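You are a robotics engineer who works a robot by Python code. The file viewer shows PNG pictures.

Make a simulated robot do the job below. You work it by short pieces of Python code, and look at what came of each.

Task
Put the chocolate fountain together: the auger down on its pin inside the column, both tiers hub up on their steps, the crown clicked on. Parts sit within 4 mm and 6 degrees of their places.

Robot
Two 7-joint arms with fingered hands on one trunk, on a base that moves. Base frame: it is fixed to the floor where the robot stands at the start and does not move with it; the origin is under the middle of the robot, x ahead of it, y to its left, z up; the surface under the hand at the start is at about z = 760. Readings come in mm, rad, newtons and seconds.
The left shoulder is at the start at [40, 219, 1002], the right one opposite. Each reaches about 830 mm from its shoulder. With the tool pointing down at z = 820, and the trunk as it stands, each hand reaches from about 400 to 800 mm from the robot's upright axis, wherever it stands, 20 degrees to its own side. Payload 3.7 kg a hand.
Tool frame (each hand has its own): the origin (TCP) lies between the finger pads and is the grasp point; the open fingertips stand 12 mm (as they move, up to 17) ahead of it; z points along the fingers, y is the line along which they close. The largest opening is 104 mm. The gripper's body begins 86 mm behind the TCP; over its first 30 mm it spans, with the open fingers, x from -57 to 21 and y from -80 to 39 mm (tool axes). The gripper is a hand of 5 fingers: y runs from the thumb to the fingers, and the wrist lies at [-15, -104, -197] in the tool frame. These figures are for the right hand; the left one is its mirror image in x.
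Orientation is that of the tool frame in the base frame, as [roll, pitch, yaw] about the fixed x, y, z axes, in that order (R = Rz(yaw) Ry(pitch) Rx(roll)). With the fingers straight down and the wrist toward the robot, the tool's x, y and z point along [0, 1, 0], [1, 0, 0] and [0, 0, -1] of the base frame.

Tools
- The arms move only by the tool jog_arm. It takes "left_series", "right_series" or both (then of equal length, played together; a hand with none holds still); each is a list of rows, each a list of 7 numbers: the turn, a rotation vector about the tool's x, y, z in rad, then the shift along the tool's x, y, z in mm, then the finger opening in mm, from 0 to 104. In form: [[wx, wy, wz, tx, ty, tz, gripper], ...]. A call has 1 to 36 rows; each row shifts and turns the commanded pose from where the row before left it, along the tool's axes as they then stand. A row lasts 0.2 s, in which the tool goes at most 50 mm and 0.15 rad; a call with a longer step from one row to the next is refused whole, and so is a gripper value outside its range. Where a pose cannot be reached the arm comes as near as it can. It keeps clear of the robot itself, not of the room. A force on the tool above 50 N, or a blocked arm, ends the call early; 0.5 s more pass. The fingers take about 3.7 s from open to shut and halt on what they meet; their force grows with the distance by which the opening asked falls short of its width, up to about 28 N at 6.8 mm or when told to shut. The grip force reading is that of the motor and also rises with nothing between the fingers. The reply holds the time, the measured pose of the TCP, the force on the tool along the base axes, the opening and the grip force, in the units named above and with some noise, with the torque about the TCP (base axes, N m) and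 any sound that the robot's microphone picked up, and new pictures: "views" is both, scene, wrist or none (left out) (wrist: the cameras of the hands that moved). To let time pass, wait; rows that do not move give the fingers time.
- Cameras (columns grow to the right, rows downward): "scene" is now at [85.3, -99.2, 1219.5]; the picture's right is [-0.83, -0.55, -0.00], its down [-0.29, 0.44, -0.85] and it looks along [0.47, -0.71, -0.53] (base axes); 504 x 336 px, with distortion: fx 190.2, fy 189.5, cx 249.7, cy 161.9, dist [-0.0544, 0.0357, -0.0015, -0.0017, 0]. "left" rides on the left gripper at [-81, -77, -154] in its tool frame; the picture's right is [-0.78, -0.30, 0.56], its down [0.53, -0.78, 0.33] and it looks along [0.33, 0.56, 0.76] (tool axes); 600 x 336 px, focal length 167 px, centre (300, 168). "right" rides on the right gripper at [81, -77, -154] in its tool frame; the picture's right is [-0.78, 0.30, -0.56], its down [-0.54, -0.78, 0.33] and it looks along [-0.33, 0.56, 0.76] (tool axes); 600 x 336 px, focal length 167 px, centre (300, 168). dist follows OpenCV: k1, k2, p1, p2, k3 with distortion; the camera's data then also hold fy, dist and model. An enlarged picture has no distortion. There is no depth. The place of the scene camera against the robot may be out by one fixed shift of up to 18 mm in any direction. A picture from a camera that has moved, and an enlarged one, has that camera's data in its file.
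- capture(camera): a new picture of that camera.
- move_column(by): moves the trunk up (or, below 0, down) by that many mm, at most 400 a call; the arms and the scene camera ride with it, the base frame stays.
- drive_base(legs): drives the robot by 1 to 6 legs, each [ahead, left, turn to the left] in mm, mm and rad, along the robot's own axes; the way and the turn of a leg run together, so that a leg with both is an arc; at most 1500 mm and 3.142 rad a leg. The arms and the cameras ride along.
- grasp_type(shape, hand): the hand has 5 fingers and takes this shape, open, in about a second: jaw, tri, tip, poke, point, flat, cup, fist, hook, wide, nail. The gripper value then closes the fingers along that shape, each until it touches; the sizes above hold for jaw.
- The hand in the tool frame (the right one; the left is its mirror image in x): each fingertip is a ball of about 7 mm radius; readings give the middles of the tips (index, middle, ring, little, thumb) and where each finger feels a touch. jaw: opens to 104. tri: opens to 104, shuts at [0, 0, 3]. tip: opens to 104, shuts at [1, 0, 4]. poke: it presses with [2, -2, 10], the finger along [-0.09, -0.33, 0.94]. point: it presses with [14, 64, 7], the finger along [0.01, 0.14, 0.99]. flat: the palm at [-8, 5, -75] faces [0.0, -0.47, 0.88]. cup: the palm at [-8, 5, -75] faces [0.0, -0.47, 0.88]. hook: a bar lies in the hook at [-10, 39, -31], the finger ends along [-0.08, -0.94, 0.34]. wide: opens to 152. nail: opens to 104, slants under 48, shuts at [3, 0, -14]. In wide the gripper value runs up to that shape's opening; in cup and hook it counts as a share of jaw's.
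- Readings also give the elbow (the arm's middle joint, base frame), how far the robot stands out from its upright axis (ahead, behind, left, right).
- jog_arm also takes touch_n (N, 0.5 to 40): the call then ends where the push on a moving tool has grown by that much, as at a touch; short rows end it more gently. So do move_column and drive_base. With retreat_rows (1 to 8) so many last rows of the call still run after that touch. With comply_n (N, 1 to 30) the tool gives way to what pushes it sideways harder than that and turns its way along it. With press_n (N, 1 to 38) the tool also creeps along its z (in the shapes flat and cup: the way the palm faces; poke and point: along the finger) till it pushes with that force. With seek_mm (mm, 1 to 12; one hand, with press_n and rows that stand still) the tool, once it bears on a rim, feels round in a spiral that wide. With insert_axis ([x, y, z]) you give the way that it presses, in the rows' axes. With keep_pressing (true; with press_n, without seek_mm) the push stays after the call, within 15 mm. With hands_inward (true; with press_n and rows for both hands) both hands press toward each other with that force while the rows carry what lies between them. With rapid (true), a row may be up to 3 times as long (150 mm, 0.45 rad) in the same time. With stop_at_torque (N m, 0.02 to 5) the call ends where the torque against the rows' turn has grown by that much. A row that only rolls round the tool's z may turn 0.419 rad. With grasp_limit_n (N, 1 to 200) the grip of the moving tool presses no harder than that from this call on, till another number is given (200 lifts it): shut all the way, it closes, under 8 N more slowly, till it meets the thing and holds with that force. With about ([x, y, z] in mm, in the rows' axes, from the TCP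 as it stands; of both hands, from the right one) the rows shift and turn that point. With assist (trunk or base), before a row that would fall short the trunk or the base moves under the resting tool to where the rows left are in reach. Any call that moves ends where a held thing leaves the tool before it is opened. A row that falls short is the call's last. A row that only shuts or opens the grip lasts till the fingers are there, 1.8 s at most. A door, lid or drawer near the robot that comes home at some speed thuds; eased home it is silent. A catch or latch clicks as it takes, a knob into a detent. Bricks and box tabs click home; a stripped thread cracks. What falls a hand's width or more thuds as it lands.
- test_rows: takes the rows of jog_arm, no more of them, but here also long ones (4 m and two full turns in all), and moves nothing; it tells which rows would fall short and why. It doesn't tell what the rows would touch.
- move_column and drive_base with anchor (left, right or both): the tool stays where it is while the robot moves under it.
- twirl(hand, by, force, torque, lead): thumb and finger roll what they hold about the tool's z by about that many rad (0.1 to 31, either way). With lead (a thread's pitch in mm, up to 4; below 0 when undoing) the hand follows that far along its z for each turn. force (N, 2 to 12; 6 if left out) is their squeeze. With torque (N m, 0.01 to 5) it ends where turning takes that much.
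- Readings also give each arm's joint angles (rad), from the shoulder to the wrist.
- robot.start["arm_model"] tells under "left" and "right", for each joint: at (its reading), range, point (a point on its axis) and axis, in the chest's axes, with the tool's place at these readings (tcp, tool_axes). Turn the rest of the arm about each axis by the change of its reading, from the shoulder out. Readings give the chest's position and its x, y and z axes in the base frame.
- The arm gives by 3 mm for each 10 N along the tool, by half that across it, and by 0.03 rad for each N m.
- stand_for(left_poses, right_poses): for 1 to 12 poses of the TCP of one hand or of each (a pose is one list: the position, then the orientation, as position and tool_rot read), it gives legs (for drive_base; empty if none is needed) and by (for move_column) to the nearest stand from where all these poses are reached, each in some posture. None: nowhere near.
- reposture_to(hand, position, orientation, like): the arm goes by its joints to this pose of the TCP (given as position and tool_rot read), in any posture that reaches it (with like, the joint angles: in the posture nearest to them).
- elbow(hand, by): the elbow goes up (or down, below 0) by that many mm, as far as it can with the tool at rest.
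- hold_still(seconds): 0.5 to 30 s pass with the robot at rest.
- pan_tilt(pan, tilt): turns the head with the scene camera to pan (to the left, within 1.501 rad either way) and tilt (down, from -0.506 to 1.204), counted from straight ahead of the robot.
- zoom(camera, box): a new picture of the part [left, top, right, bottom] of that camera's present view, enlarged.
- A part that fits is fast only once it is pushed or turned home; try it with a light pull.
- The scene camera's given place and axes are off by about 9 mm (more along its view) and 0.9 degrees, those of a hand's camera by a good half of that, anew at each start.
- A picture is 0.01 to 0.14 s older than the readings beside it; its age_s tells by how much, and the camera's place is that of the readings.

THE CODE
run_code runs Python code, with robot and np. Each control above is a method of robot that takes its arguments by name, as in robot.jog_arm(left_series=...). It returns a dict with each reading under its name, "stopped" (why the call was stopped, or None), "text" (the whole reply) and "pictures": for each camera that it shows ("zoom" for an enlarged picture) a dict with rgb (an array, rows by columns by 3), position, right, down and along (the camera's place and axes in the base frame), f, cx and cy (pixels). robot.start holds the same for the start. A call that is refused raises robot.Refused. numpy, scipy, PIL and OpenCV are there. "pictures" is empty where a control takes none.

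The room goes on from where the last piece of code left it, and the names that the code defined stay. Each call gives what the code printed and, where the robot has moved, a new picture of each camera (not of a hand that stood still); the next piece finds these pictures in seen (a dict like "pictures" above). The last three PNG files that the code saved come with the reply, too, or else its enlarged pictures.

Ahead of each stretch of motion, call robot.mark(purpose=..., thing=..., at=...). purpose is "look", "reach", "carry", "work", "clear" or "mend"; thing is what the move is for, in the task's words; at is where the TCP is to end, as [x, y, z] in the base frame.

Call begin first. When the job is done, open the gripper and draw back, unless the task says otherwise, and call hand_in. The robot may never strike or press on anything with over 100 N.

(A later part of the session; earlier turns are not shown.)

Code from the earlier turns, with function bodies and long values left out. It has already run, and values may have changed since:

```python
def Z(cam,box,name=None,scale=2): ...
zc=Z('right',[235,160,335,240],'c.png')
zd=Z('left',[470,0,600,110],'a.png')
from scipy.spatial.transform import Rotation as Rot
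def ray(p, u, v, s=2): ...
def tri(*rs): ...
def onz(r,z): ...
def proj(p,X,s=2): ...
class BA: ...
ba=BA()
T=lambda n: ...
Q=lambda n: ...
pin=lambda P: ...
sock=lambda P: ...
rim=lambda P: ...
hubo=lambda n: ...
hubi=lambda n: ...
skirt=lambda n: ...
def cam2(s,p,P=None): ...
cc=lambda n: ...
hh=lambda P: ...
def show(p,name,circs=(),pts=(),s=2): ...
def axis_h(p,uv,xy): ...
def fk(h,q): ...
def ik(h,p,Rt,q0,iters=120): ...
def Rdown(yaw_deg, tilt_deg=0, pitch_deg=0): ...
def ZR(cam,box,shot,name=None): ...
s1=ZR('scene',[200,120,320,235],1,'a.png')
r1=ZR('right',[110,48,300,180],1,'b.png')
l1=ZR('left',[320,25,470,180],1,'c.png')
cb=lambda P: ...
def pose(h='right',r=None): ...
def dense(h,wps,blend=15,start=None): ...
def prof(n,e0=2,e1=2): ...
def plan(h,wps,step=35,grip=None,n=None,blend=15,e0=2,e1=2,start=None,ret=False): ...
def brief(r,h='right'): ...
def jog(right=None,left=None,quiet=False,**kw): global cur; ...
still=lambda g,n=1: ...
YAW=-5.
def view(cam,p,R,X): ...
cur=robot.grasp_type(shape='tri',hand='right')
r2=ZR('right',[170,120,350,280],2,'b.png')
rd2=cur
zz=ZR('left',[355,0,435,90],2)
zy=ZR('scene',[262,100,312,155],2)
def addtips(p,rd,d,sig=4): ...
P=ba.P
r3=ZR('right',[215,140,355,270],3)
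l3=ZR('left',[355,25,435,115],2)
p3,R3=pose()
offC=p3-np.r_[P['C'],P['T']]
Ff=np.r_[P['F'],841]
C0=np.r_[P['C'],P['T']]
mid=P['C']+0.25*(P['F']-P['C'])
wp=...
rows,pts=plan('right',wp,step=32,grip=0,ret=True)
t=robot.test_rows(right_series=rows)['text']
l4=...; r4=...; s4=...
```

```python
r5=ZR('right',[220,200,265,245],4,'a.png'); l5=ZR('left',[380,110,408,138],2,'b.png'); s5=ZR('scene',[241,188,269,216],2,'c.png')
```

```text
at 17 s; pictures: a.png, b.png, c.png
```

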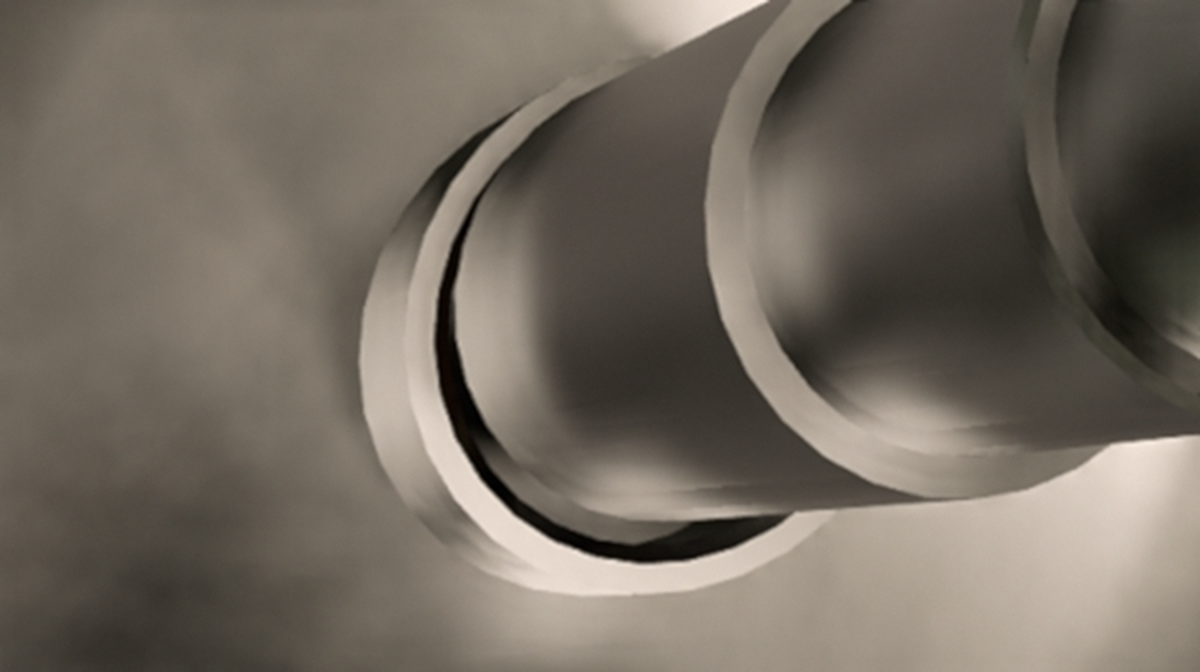

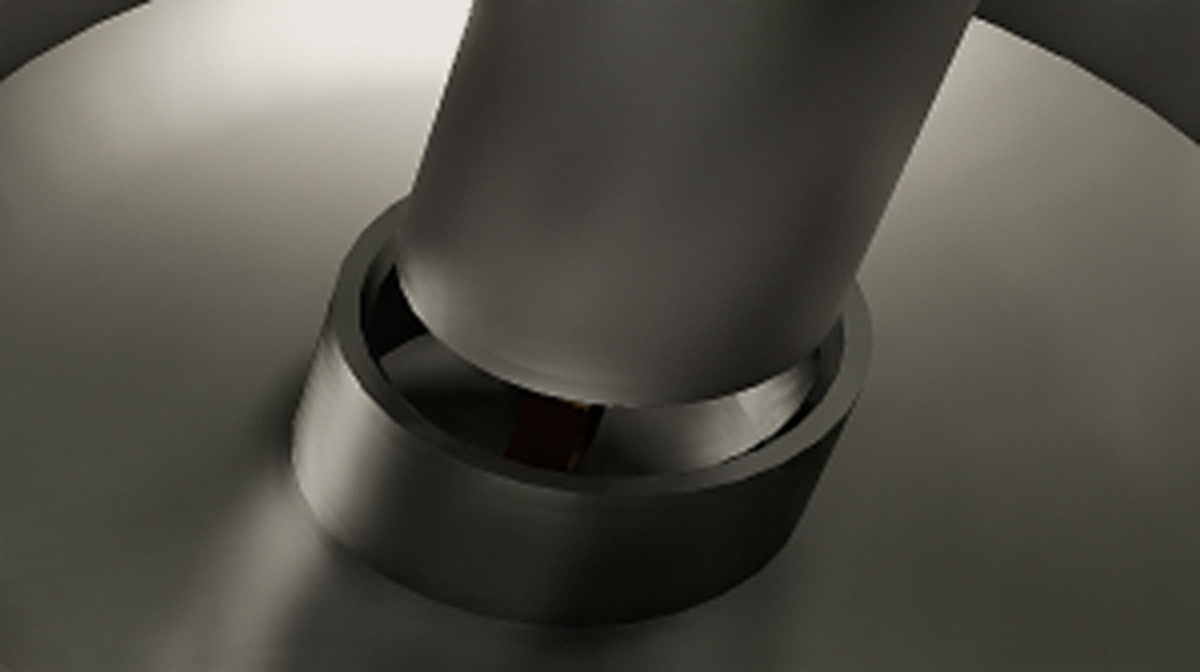

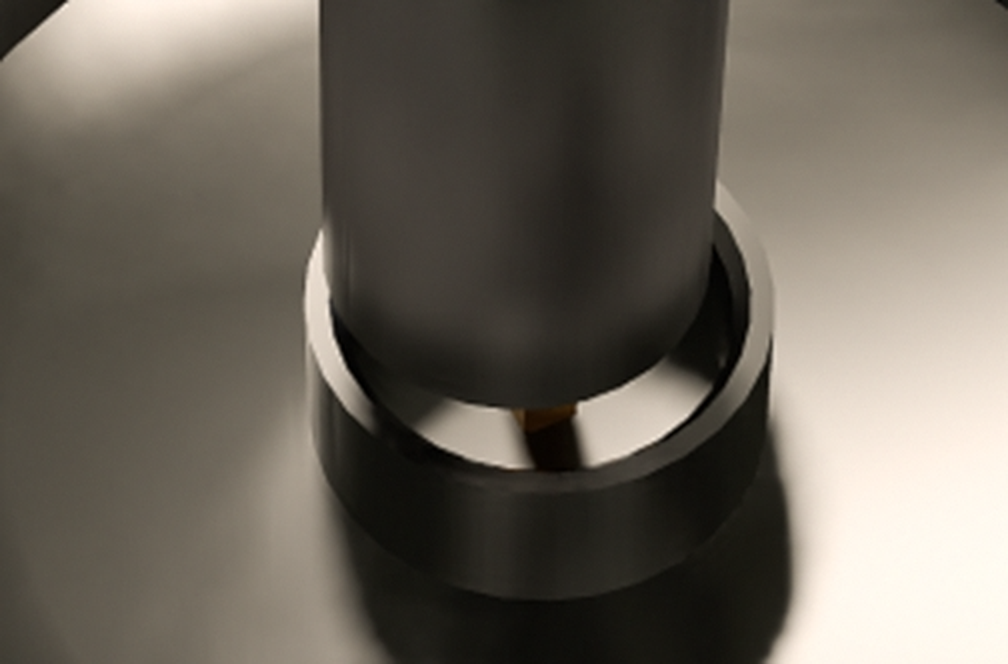

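```python
ba.circ(r5,sock,[(406,330),(620,596),(780,555),(470,160)],sig=3,tag='sock')
ba.circ(l5,sock,[(332,305),(873,345),(630,497)],sig=3,tag='sock')
ba.circ(s5,sock,[(304,300),(776,300),(540,493)],sig=3,tag='sock')
ba.circ(r4,rim,[(420,10),(8,430)],sig=2,tag='rim')
ba.add('b4',[437,-476,875,26])
ba.circ(r5,hubo('b4'),[(455,310),(660,521),(500,170),(520,466)],sig=3,tag='b4')
ba.circ(l5,hubo('b4'),[(396,255),(655,407),(480,368),(800,360)],sig=3,tag='b4')
ba.circ(s5,hubo('b4'),[(520,408),(380,362),(665,355),(708,280)],sig=3,tag='b4')
ba.add('t4',[437,-478,1064,18.3])
ba.circ(s4,hubo('t4'),[(446,82),(503,46),(503,117)],sig=2,tag='t4')
ba.circ(l4,hubo('t4'),[(676,17),(812,17),(738,46)],sig=2,tag='t4')
ba.circ(r4,lambda P:(P['t4'][:3],P['Cin'][0]),[(802,210),(870,120),(969,250),(900,338)],sig=2,tag='t4')
ba.solve(verbose=0);P=ba.P
print({k:P[k] for k in ('F','sock','b4','t4','Cin','Ctop')}, P['b4'][:2]-P['F'])
for o in ba.obs[-10:]: print(o[5],ba.res1(o,P,{}))
```

```text
{'F': array([ 436.837, -478.163]), 'sock': array([864.014,  32.031]), 'b4': array([ 437.691, -474.37 ,  876.792,   26.018]), 't4': array([ 437.865, -477.404, 1065.787,   18.612]), 'Cin': array([15.715]), 'Ctop': array([949.661,  18.485])} [0.854 3.793]
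sock [-1.057  0.471 -0.382 -0.522]
sock [ 0.627 -0.964  0.697]
sock [ 0.273  0.252 -0.274]
rim [0.821 0.257]
b4 [ 0.284  0.045 -0.163  0.288]
b4 [-0.056  0.218  0.331 -0.196]
b4 [-0.484 -0.308 -0.073 -0.019]
t4 [-0.654  0.247 -0.078]
t4 [0.181 0.272 0.009]
t4 [-0.595  0.553 -0.953  0.293]
at 17 s; pictures: none, as the robot has not moved
```

```python
def align(b,t,target):
    # TCP pose that stands the held axis b->t upright with b at target
    p,R=pose(); a=(t-b)/np.linalg.norm(t-b); w=np.cross(a,[0,0,1.]); Q_=Rot.from_rotvec(w).as_matrix()
    return np.array(target)+Q_@(p-b),Q_@R
pa,Ra=align(P['b4'][:3],P['t4'][:3],np.r_[P['F'],869])
rows=plan('right',[(pa,Ra),(pa-[0,0,32],)],step=5,grip=0,blend=2,e0=0,e1=3)
print(len(rows),pa)
r=jog(rows,touch_n=6)
```

```text
10 [ 434.991 -479.788 1037.554]
t: 19.6
right_position: [434.7, -477.5, 1010.4]
right_tool_rot: [3.135, 0.019, 1.482]
right_contact_force: [1.2, 0.0, -2.1]
right_wrist_torque: [0.01, -0.02, -0.05]
right_gripper_width: 25.0
right_gripper_force: 27.7
right_shape: tri
right_fingertips: [[8.7, 21.3, 4.3], [-8.9, 21.2, 4.4], [-24.7, -4.2, -66.6], [-36.5, -4.6, -70.8], [0.1, -22.4, 3.0]]
right_touch: [[8.3, 16.4, 4.6], [-7.9, 17.9, 4.5], -, -, [0.3, -18.7, 2.5]]
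right_joint angles: [1.361, 1.086, -1.105, 2.227, 1.159, -1.431, 0.843]
right_elbow: [114.2, -668.2, 1125.0]
right joints allow a turn about the tool's z of: [2.443, -3.665]
stopped in row 10 (right hand): the force on the tool changed by as much as was asked; the commanded pose now lies on the row's line, as far along as the tool got
at 20 s; pictures: scene, right
```

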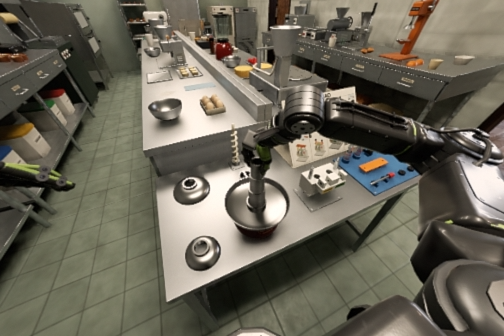

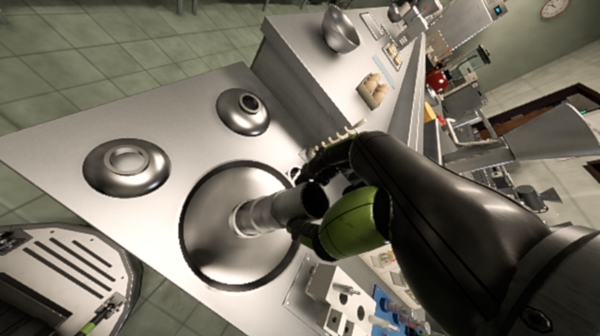

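```python
rd5=cur
l6=ZR('left',[360,55,440,150],2); s6=ZR('scene',[222,150,292,225],2); r6=ZR('right',[195,165,345,270],5)
cs=[sock(P),(np.r_[P['F'],841+83.6],26),(np.r_[P['F'],841+138.3],22.7),(np.r_[P['F'],841+188.8],18.5),(np.r_[P['F'],841],32)]
show(r6,'a.png',cs);show(l6,'b.png',cs);show(s6,'c.png',cs)
for z in (838,840,842,844):
    print(z,[round(np.linalg.norm(onz(ray(ba.cam(p),*uv),z)[:2]-P['F']),1) for p,uv in ((s5,(540,601)),(l5,(580,625)),(zc,(483,520)),(zd,(930,433)),(r1,(297,504)),(l1,(632,543)),(s1,(478,449)))])
```

```text
838 [np.float64(31.0), np.float64(30.1), np.float64(28.5), np.float64(28.7), np.float64(28.1), np.float64(28.2), np.float64(29.6)]
840 [np.float64(32.3), np.float64(31.9), np.float64(27.6), np.float64(26.8), np.float64(27.1), np.float64(27.3), np.float64(28.1)]
842 [np.float64(33.6), np.float64(33.8), np.float64(26.7), np.float64(25.0), np.float64(26.2), np.float64(26.4), np.float64(26.5)]
844 [np.float64(35.0), np.float64(35.7), np.float64(25.8), np.float64(23.2), np.float64(25.2), np.float64(25.4), np.float64(24.9)]
at 20 s; pictures: a.png, b.png, c.png
```

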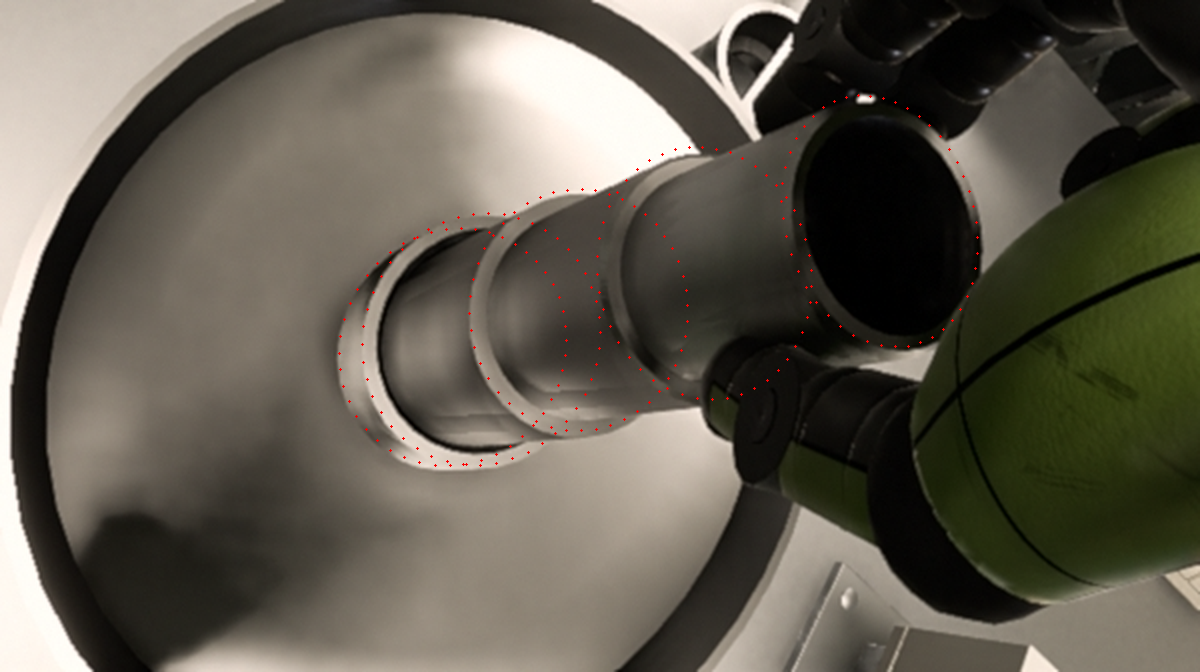

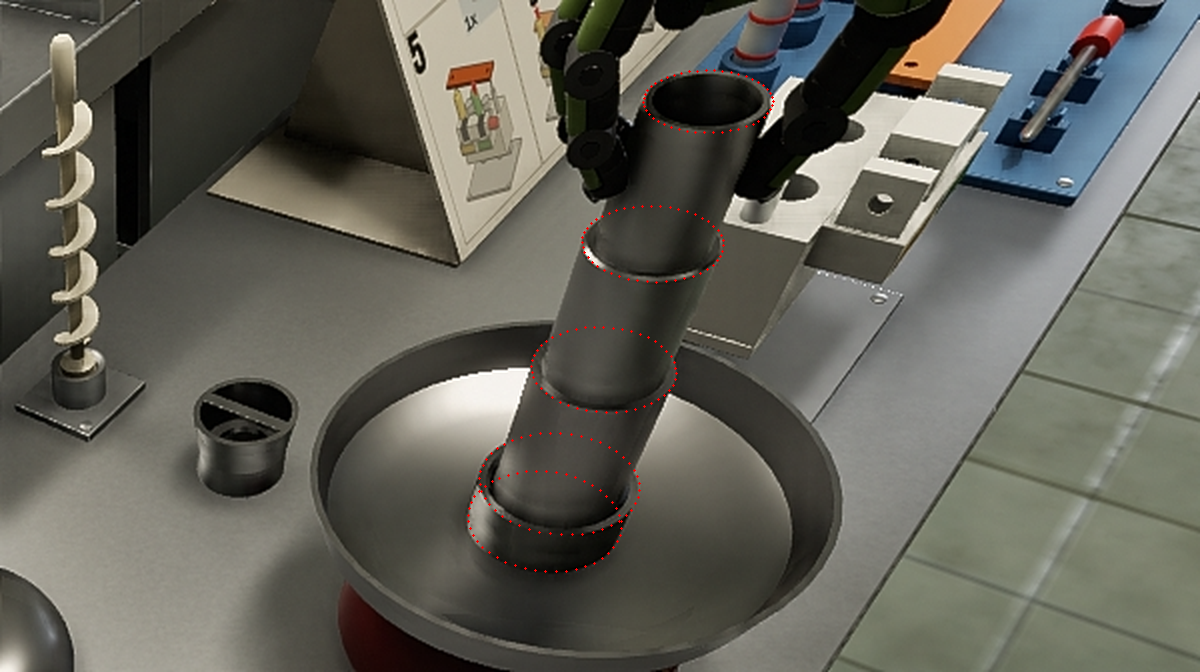

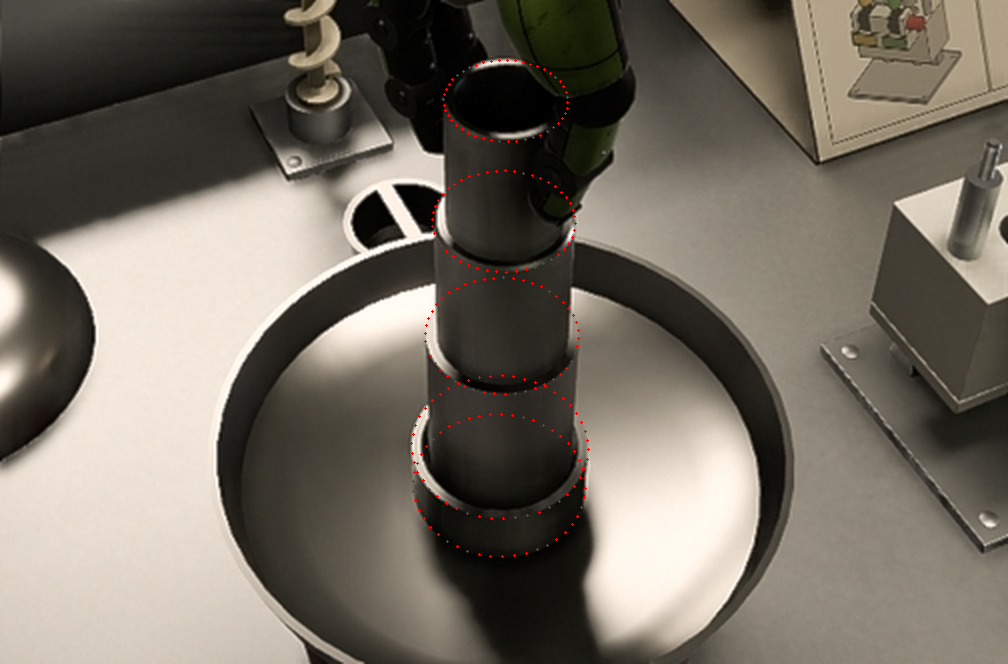

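```python
p,R=pose()
robot.mark(purpose='clear',thing='column',at=list(p+[0,0,50]))
jog(still(52,1),quiet=True); print(cur['right_gripper_width'],cur['right_contact_force'],cur['stopped'])
robot.mark(purpose='reach',thing='auger',at=list(P['Gt']-[0,0,8]))
p,R=pose(); G=P['Gt'][:2]
rows,pts=plan('right',[(p+[0,0,62],R),(np.r_[p[:2]+0.35*(G-p[:2]),1072],Rdown(YAW)),(np.r_[G,1040],),(np.r_[G,1003],)],step=38,grip=52,blend=10,ret=True)
for rw in rows[5:]: rw[6]=36.
print(np.c_[np.linalg.norm(pts[:,:2]-P['F'],axis=1),pts[:,2]].T)
t=robot.test_rows(right_series=rows)['text']; print(t[:100])
if t.startswith('every'):
    r=jog(rows); rd6=cur
    r7=ZR('right',[195,150,335,265],6,'a.png'); l7=ZR('left',[300,20,360,120],2,'b.png'); s7=ZR('scene',[205,95,275,175],2,'c.png')
```

```text
52.3 [0.6, -0.2, 0.0] None
[[   2.298    2.298    2.285   13.244   48.862   84.485  119.957  155.119  190.277  225.435  260.593  294.72   299.476  299.495]
 [1010.    1021.874 1045.623 1071.722 1072.    1071.981 1069.257 1063.552 1057.816 1052.081 1046.346 1037.523 1014.874 1003.   ]]
every row is in reach
right fingertips at the last pose, as now bent (base frame): [[740.0, -604.0, 
t: 25.0
right_position: [704.2, -611.4, 1002.8]
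right_tool_rot: [-3.139, 0.002, 1.486]
right_contact_force: [0.4, 0.9, 0.0]
right_wrist_torque: [-0.01, 0.02, -0.02]
right_gripper_width: 34.2
right_gripper_force: 0.1
right_shape: tri
right_fingertips: [[9.7, 24.5, 3.1], [-8.7, 24.7, 4.0], [-25.7, -6.7, -54.4], [-36.3, -8.2, -62.6], [-0.4, -26.2, 2.9]]
right_joint angles: [1.56, 0.283, -1.065, 0.412, 1.208, -1.117, -0.182]
right_elbow: [318.4, -524.5, 1157.0]
right joints allow a turn about the tool's z of: [0.873, 0.0]
at 25 s; pictures: scene, right, a.png, b.png, c.png
```

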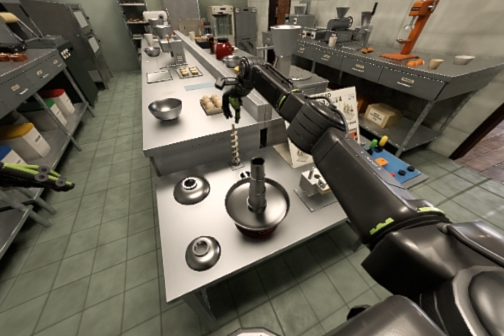

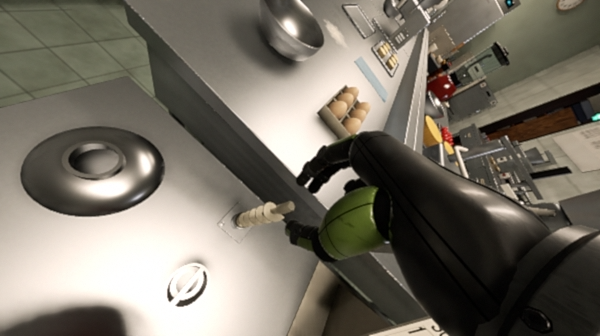

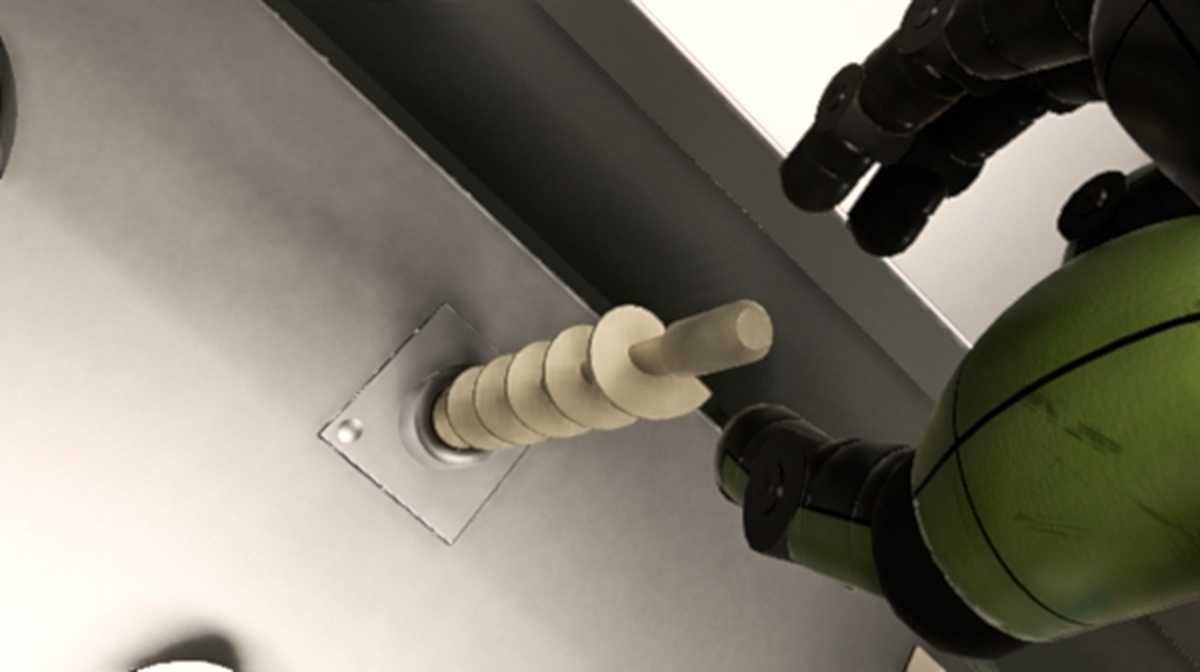

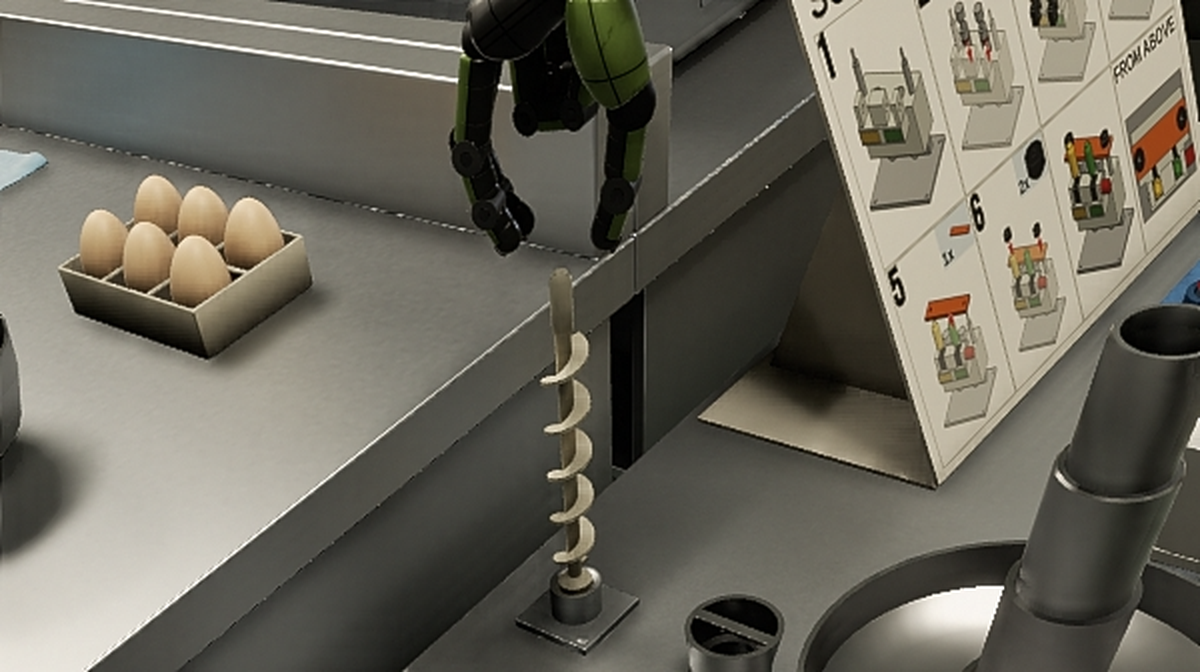

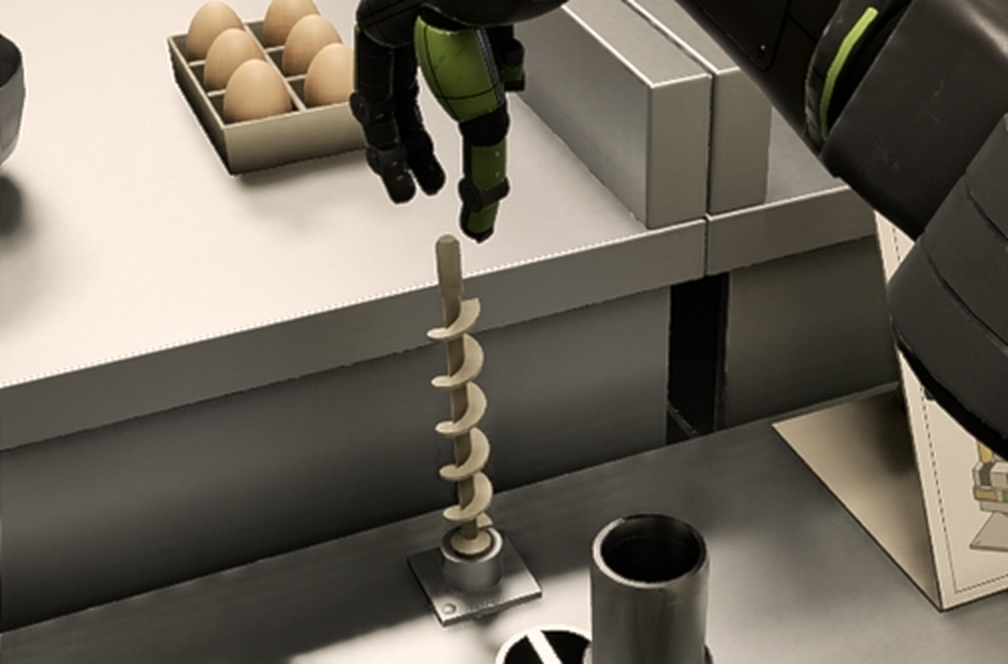

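```python
ba.pt(r7,Q('Gt'),(753,328),tag='Gt');ba.pt(l7,Q('Gt'),(561,271),tag='Gt');ba.pt(s7,Q('Gt'),(447,239),tag='Gt')
ba.pt(r7,Q('screw'),(349,431),tag='scr');ba.pt(r7,Q('pl2'),(321,434),tag='pl2');ba.pt(r7,Q('pl3'),(452,543),tag='pl3');ba.pt(r7,Q('pl1'),(447,302),tag='pl1')
ba.pt(s7,Q('screw'),(448,607),tag='scr');ba.pt(l7,Q('screw'),(580,640),tag='scr')
addtips(r7,rd6,{0:(814,180),1:(884,222)},5);addtips(l7,rd6,{0:(507,239),1:(521,223),4:(606,236)},3);addtips(s7,rd6,{0:(401,188),1:(430,180),4:(476,224)},3)
ba.add('FT',[437,-478,1029])
ba.circ(s7,lambda P:(P['FT'],P['Ctop'][1]),[(591,552),(649,513),(709,549),(650,589)],tag='FT')
ba.circ(l7,lambda P:(P['FT'],P['Ctop'][1]),[(1112,332),(1170,303),(1175,361)],tag='FT')
ba.solve(verbose=0);P=ba.P
print({k:P[k] for k in ('T','F','FT','G','Gt','hold','shot_right_6')})
Rg=Rdown(YAW); tgt=P['Gt']-[0,0,7.5]-Rg[:,1]*1.0
rows=plan('right',[(tgt,Rg)],step=12,grip=28,e0=1,e1=1)
r=jog(rows,quiet=True); print(tgt,pose()[0],r['right_contact_force'],r['stopped'])
if np.linalg.norm(pose()[0]-tgt)<3:
    r=jog(still(0,1),grasp_limit_n=14); rd7=cur
r8=ZR('right',[225,160,345,255],7,'a.png'); l8=ZR('left',[300,30,360,120],2,'b.png'); s8=ZR('scene',[205,105,275,175],2,'c.png')
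```

```text
{'T': array([762.571]), 'F': array([ 436.483, -478.547]), 'FT': array([ 437.138, -479.792, 1029.676]), 'G': array([ 705.053, -610.934]), 'Gt': array([ 705.485, -610.6  ,  980.074]), 'hold': array([789.006,  16.993]), 'shot_right_6': array([-0.001, -0.   ,  0.   , -0.3  ,  0.965, -0.001])}
[ 704.489 -610.513  972.574] [ 706.  -610.1  972.2] [-0.9, -0.5, 0.2] None
t: 28.4
right_position: [706.2, -609.8, 972.4]
right_tool_rot: [3.142, -0.004, 1.486]
right_contact_force: [0.3, 0.0, 0.3]
right_mean force: [-0.03, -0.1, 0.05]
right_wrist_torque: [0.01, -0.01, 0.02]
right_gripper_width: 4.8
right_gripper_force: 9.9
right_shape: tri
right_fingertips: [[8.3, 5.7, 4.6], [-8.5, 8.7, 4.2], [-24.2, -7.4, -59.8], [-34.7, -8.0, -66.1], [0.7, -9.7, 3.0]]
right_touch: [[4.3, 3.1, 3.9], [-7.0, 5.4, 3.9], -, -, [0.0, -5.6, 2.6]]
right_joint angles: [1.501, 0.293, -1.056, 0.44, 1.197, -1.072, -0.175]
right_elbow: [322.0, -529.6, 1140.4]
right joints allow a turn about the tool's z of: [0.873, 0.0]
at 28 s; pictures: scene, right, a.png, b.png, c.png
```

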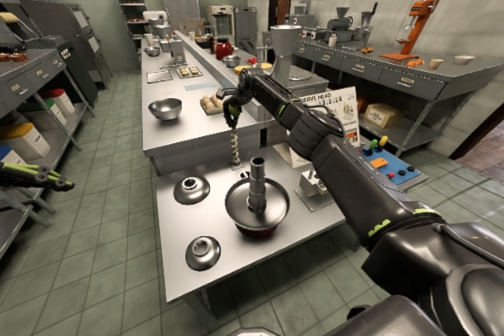

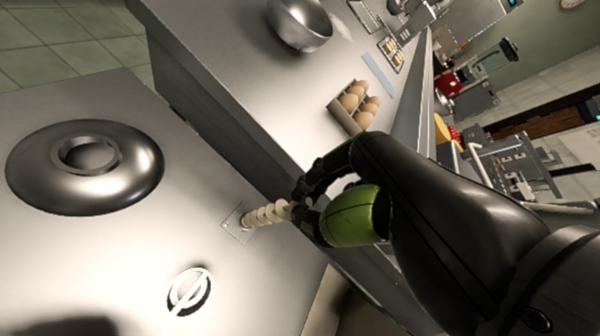

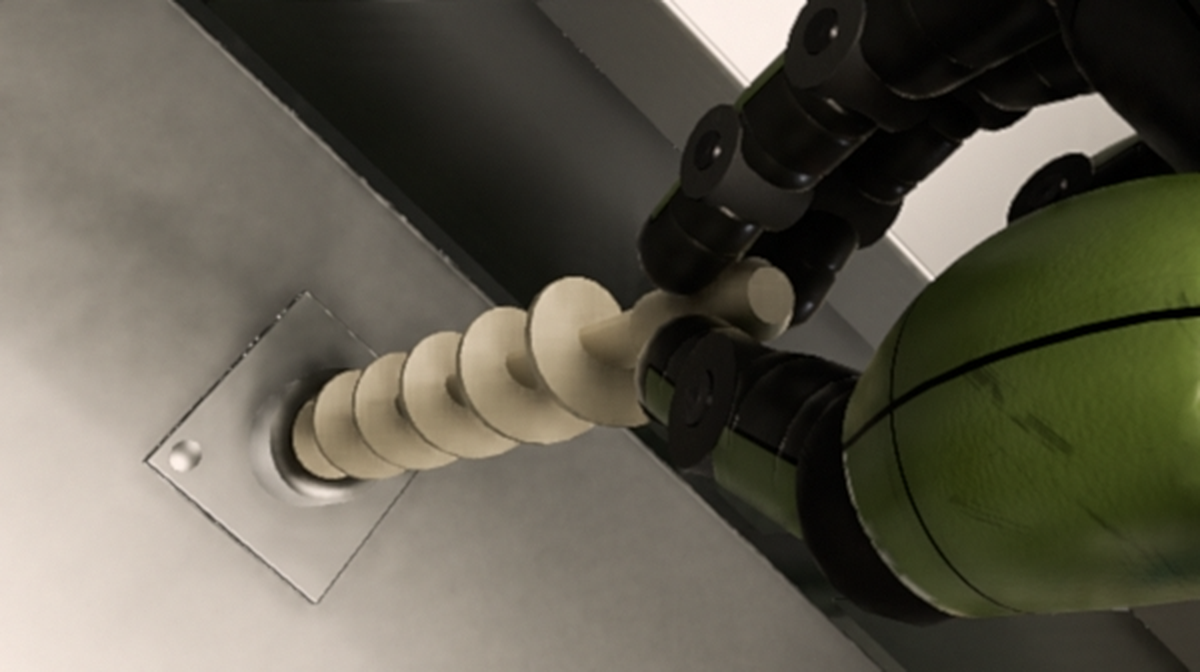

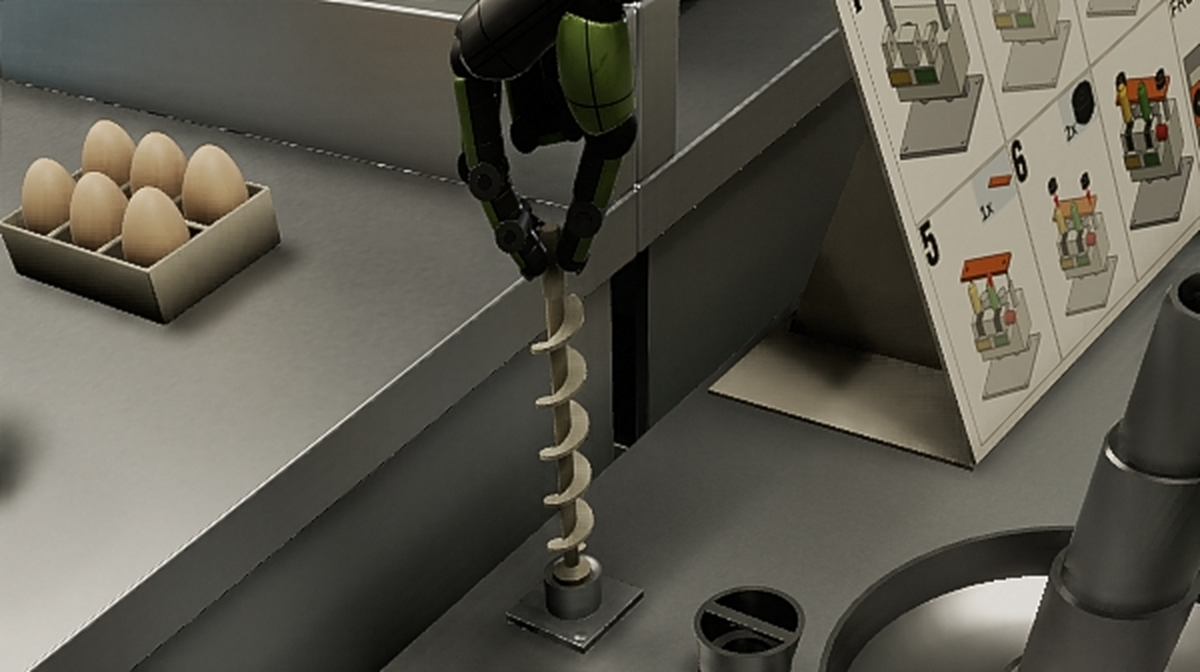

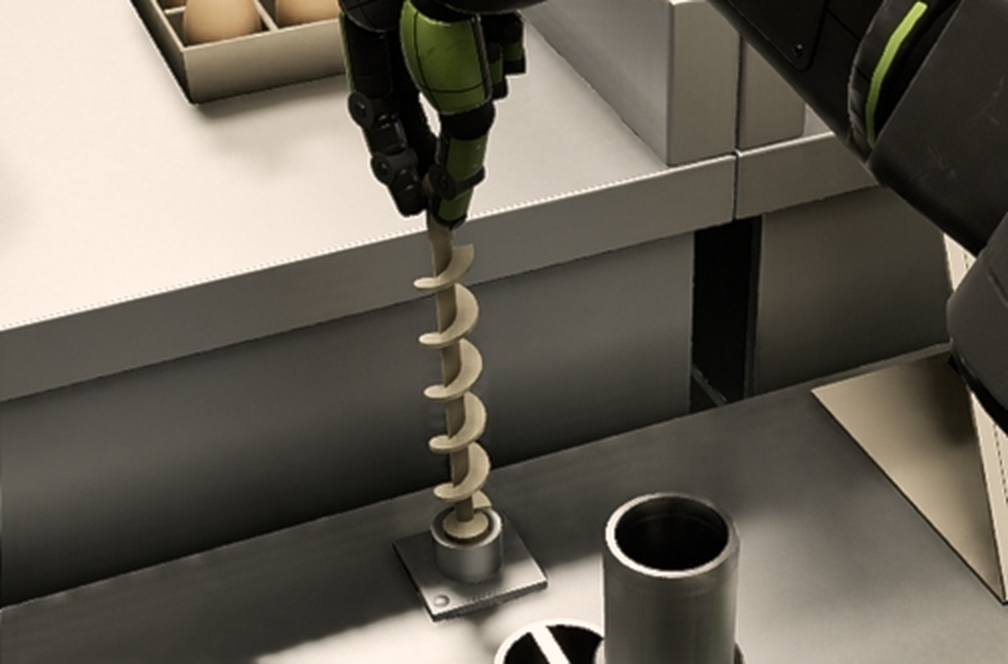

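```python
p,R=pose(); FT=P['FT'].copy()
robot.mark(purpose='carry',thing='auger',at=[FT[0],FT[1],1047])
rows1=plan('right',[(p+[0,0,42],R)],step=16,grip=0,e0=2,e1=0)
p1=p+[0,0,42]
rows2,pts=plan('right',[(p+[0,0,70],R),(np.r_[FT[:2]+0.28*(p[:2]-FT[:2]),1268],Rdown(YAW)),(np.r_[FT[:2],1262],),(np.r_[FT[:2],1253],)],step=32,grip=0,start=(p1,R),e0=1,e1=3,ret=True)
print(np.c_[np.linalg.norm(pts[:,:2]-FT[:2],axis=1),pts[:,2]-207].T)
rows=rows1+rows2
t=robot.test_rows(right_series=rows)['text']; print(t[:300])
if t.startswith('every'):
    r=jog(rows); rd8=cur
    r9=ZR('right',[215,175,325,255],8,'a.png'); l9=ZR('left',[380,0,460,95],2,'b.png'); s9=ZR('scene',[215,60,300,180],2,'c.png')
```

```text
[[ 298.825  297.663  285.027  264.645  243.906  223.165  202.425  181.685  160.945  140.204  119.464   98.447   72.303   42.301   19.885    5.848    0.   ]
 [ 807.4    822.374  849.161  871.238  892.986  914.733  936.48   958.227  979.975 1001.722 1023.469 1044.944 1058.57  1058.014 1055.748 1050.705 1046.   ]]
every row is in reach
right fingertips at the last pose, as now bent (base frame): [[443.0, -470.0, 1248.0], [446.0, -487.0, 1248.0], [428.0, -501.0, 1313.0], [426.0, -512.0, 1319.0], [428.0, -476.0, 1249.0]]
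t: 33.5
right_position: [438.4, -476.4, 1252.4]
right_tool_rot: [-3.141, 0.006, 1.486]
right_contact_force: [0.0, -0.3, 0.0]
right_wrist_torque: [0.0, -0.04, 0.03]
right_gripper_width: 3.5
right_gripper_force: 9.4
right_shape: tri
right_fingertips: [[8.5, 4.3, 3.2], [-9.8, 9.2, 2.8], [-24.7, -4.4, -66.1], [-37.0, -5.8, -70.3], [-0.5, -9.0, 2.3]]
right_touch: [[4.5, 1.8, 2.8], [-4.9, 5.9, 3.7], -, -, [-1.1, -3.7, 3.6]]
right_joint angles: [2.009, 0.826, -1.091, 1.724, 1.583, -1.812, 0.677]
right_elbow: [172.1, -633.2, 1255.2]
right joints allow a turn about the tool's z of: [2.094, -1.745]
at 34 s; pictures: scene, right, a.png, b.png, c.png
```

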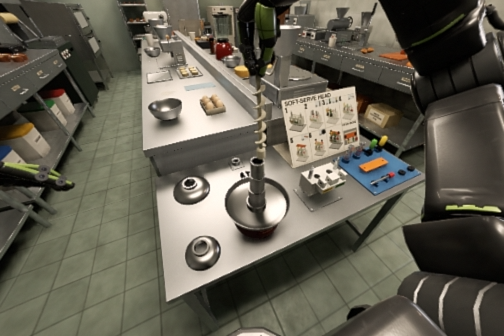

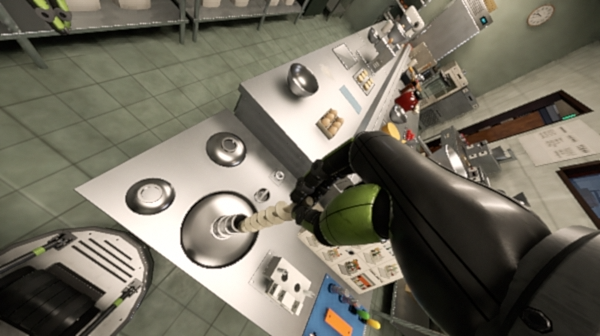

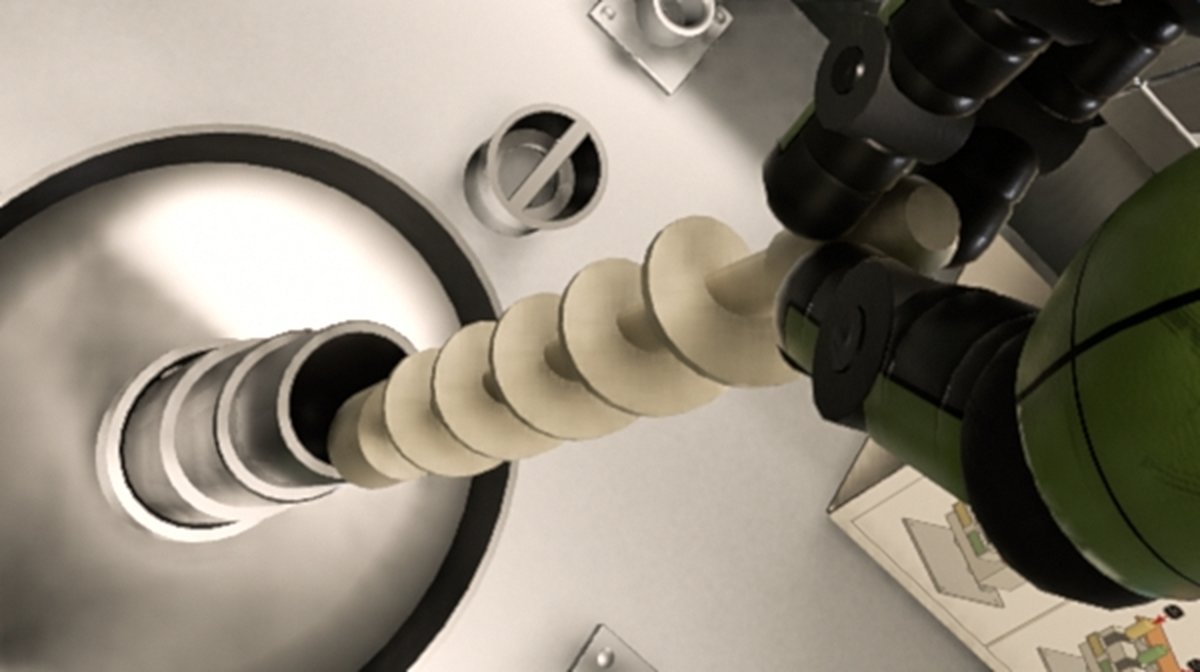

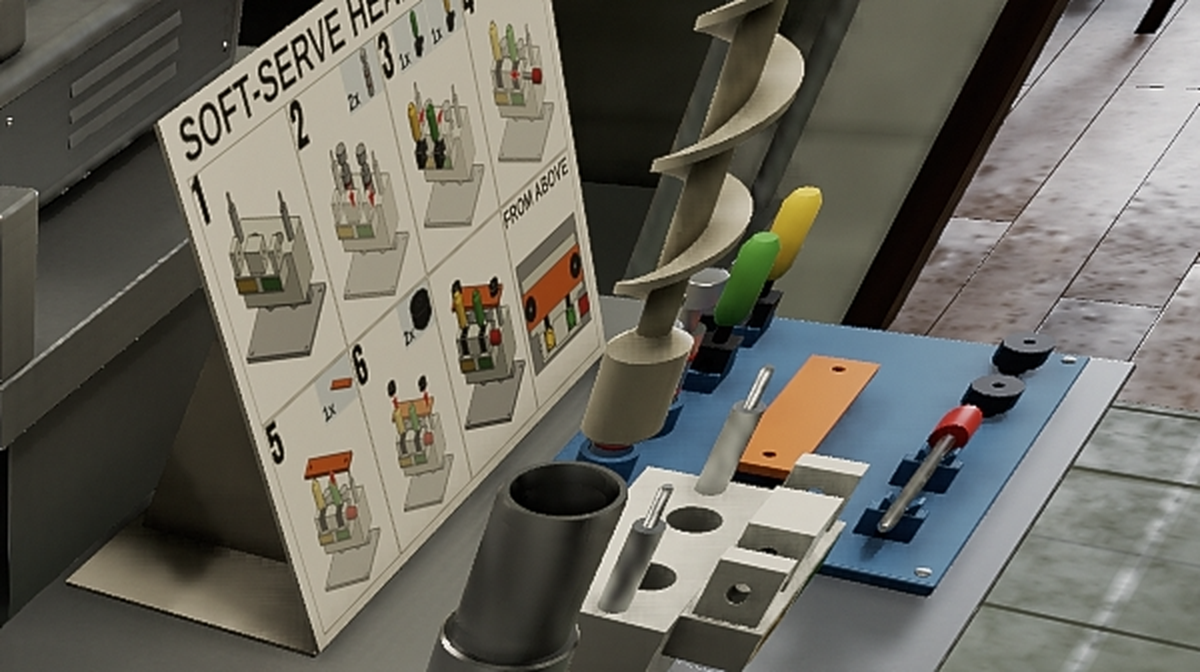

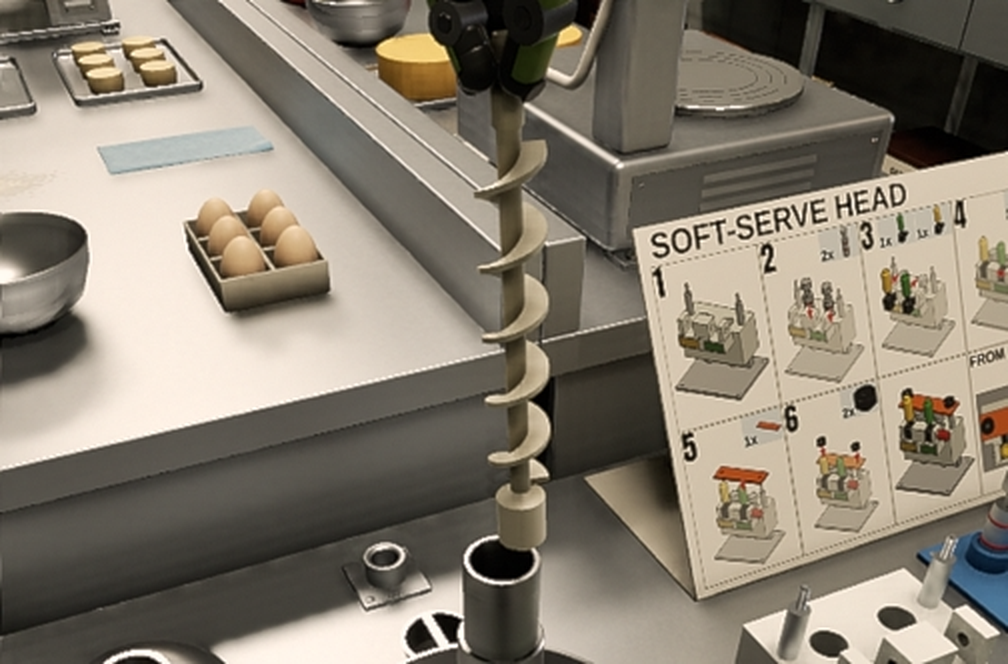

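```python
l10=ZR('left',[405,42,435,76],2,'a.png'); s10=ZR('scene',[246,140,274,168],2,'b.png')
```

```text
at 34 s; pictures: a.png, b.png
```

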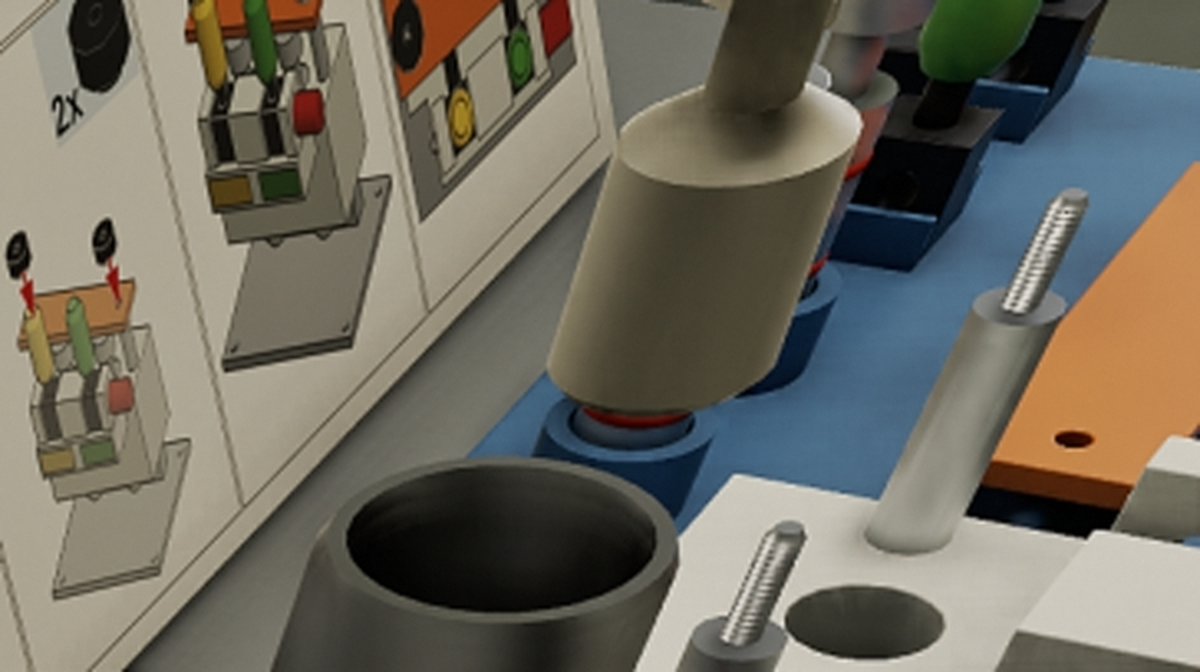

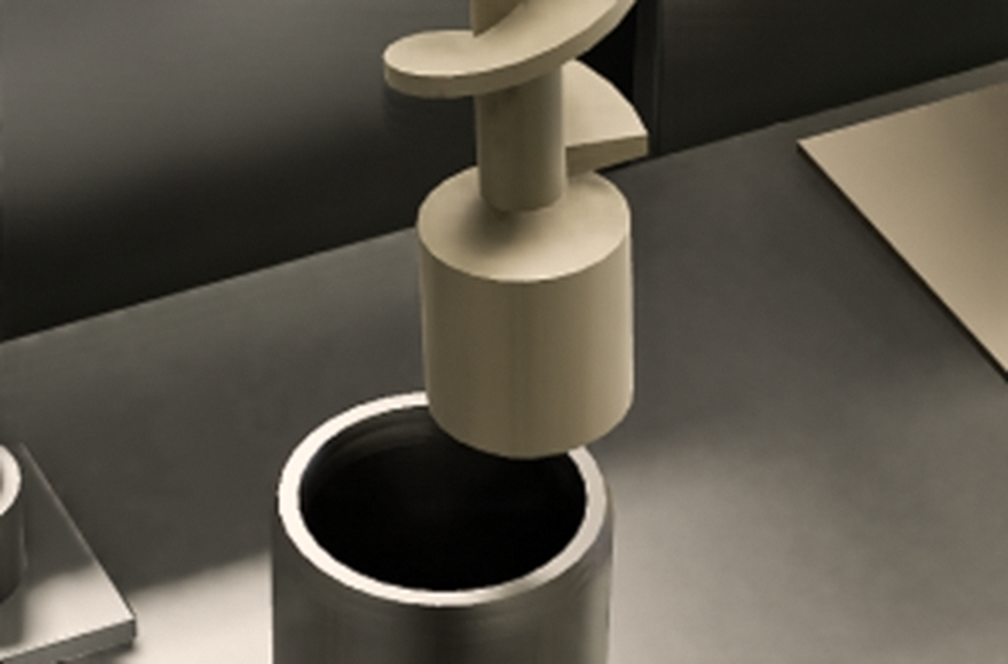

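```python
mouth=lambda P:(P['FT'],P['Cin'][0])
ba.circ(l10,mouth,[(346,537),(656,542),(505,468),(500,612)],sig=3,tag='m')
ba.circ(s10,mouth,[(301,497),(588,500),(445,592)],sig=3,tag='m')
ba.circ(r9,mouth,[(289,403),(357,332),(315,455)],sig=2,tag='m')
ba.pt(r9,Q('screw'),(608,12),tag='scr');ba.pt(r9,Q('sp1'),(605,657));ba.pt(r9,T('sg'),(829,511));ba.circ(r9,sock,[(107,450),(195,542)],sig=2,tag='sock')
ba.add('ab',[430,-483,1046]);ba.add('at',[438,-476,1260]);ba.add('foot',[22,11])
def ax(P,b='ab',t='at'): a=P[t]-P[b]; return a/np.linalg.norm(a)
fb=lambda P:(P['ab'],P['foot'][1],ax(P)); ft=lambda P:(P['ab']+ax(P)*P['foot'][0],P['foot'][1],ax(P))
ba.circ(l10,fb,[(548,370),(645,412),(740,393)],sig=3,tag='fb');ba.circ(l10,ft,[(619,143),(861,123),(725,186)],sig=3,tag='ft')
ba.circ(s10,fb,[(530,457),(445,432),(615,428)],sig=3,tag='fb');ba.circ(s10,ft,[(418,225),(631,217),(525,282)],sig=3,tag='ft')
ba.cyl(s10,fb,[(427,390),(634,385)],sig=3,tag='fy');ba.cyl(l10,fb,[(570,295),(800,297)],sig=3,tag='fy')
ba.circ(r9,fb,[(328,440),(372,488)],sig=2,tag='fb')
ba.pt(r9,Q('at'),(930,217),sig=2,tag='at')
ba.add('knob',6)
ba.cyl(s9,lambda P:(P['ab'],P['knob'][0],ax(P)),[(492,115),(524,115)],tag='knob')
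ba.extra.append(lambda P:(np.linalg.norm(P['at']-P['ab'])-214)/1.5)
ba.solve(verbose=0);P=ba.P
print({k:P[k] for k in ('T','F','FT','ab','at','foot','knob','Cin','shot_right_8')},ax(P),pose()[0])
for o in ba.obs[-16:]: print(o[5],ba.res1(o,P,{}))
# flight ends as a clue to the auger's own axes
e=onz(ray(ba.cam(s10),648,135),P['ab'][2]+P['foot'][0]+7.5); print('flight start',e-P['ab']-ax(P)*29)
e=onz(ray(ba.cam(r7),712,393),P['Gt'][2]-36); print('flight end',e-P['Gt'])
```

```text
{'T': array([762.258]), 'F': array([ 436.626, -478.845]), 'FT': array([ 437.139, -479.784, 1029.326]), 'ab': array([ 427.847, -483.192, 1047.65 ]), 'at': array([ 440.383, -479.736, 1261.083]), 'foot': array([22.776, 10.937]), 'knob': array([5.583]), 'Cin': array([15.689]), 'shot_right_8': array([-0.   , -0.   ,  0.   ,  0.619, -0.771,  0.632])} [0.059 0.016 0.998] [ 438.4 -476.4 1252.4]
m [ 1.23   0.062 -0.523 -0.464]
m [ 0.149  0.541 -0.149]
m [ 0.885 -0.198  0.043]
scr [-0.516  0.315]
 [ 0.104 -0.16 ]
 [-0.274  0.764]
sock [-0.727  0.139]
fb [ 0.008 -0.02  -0.085]
ft [-0.211 -0.734 -0.208]
fb [-0.143  0.117 -0.057]
ft [ 0.238  0.274 -0.015]
fy [0.103 0.399]
fy [-0.227 -0.187]
fb [0.561 0.445]
at [-0.026 -0.142]
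knob [ 0.168 -0.168]
flight start [ -5.958 -12.327   1.329]
flight end [ -4.258 -12.803 -36.   ]
at 34 s; pictures: none, as the robot has not moved
```

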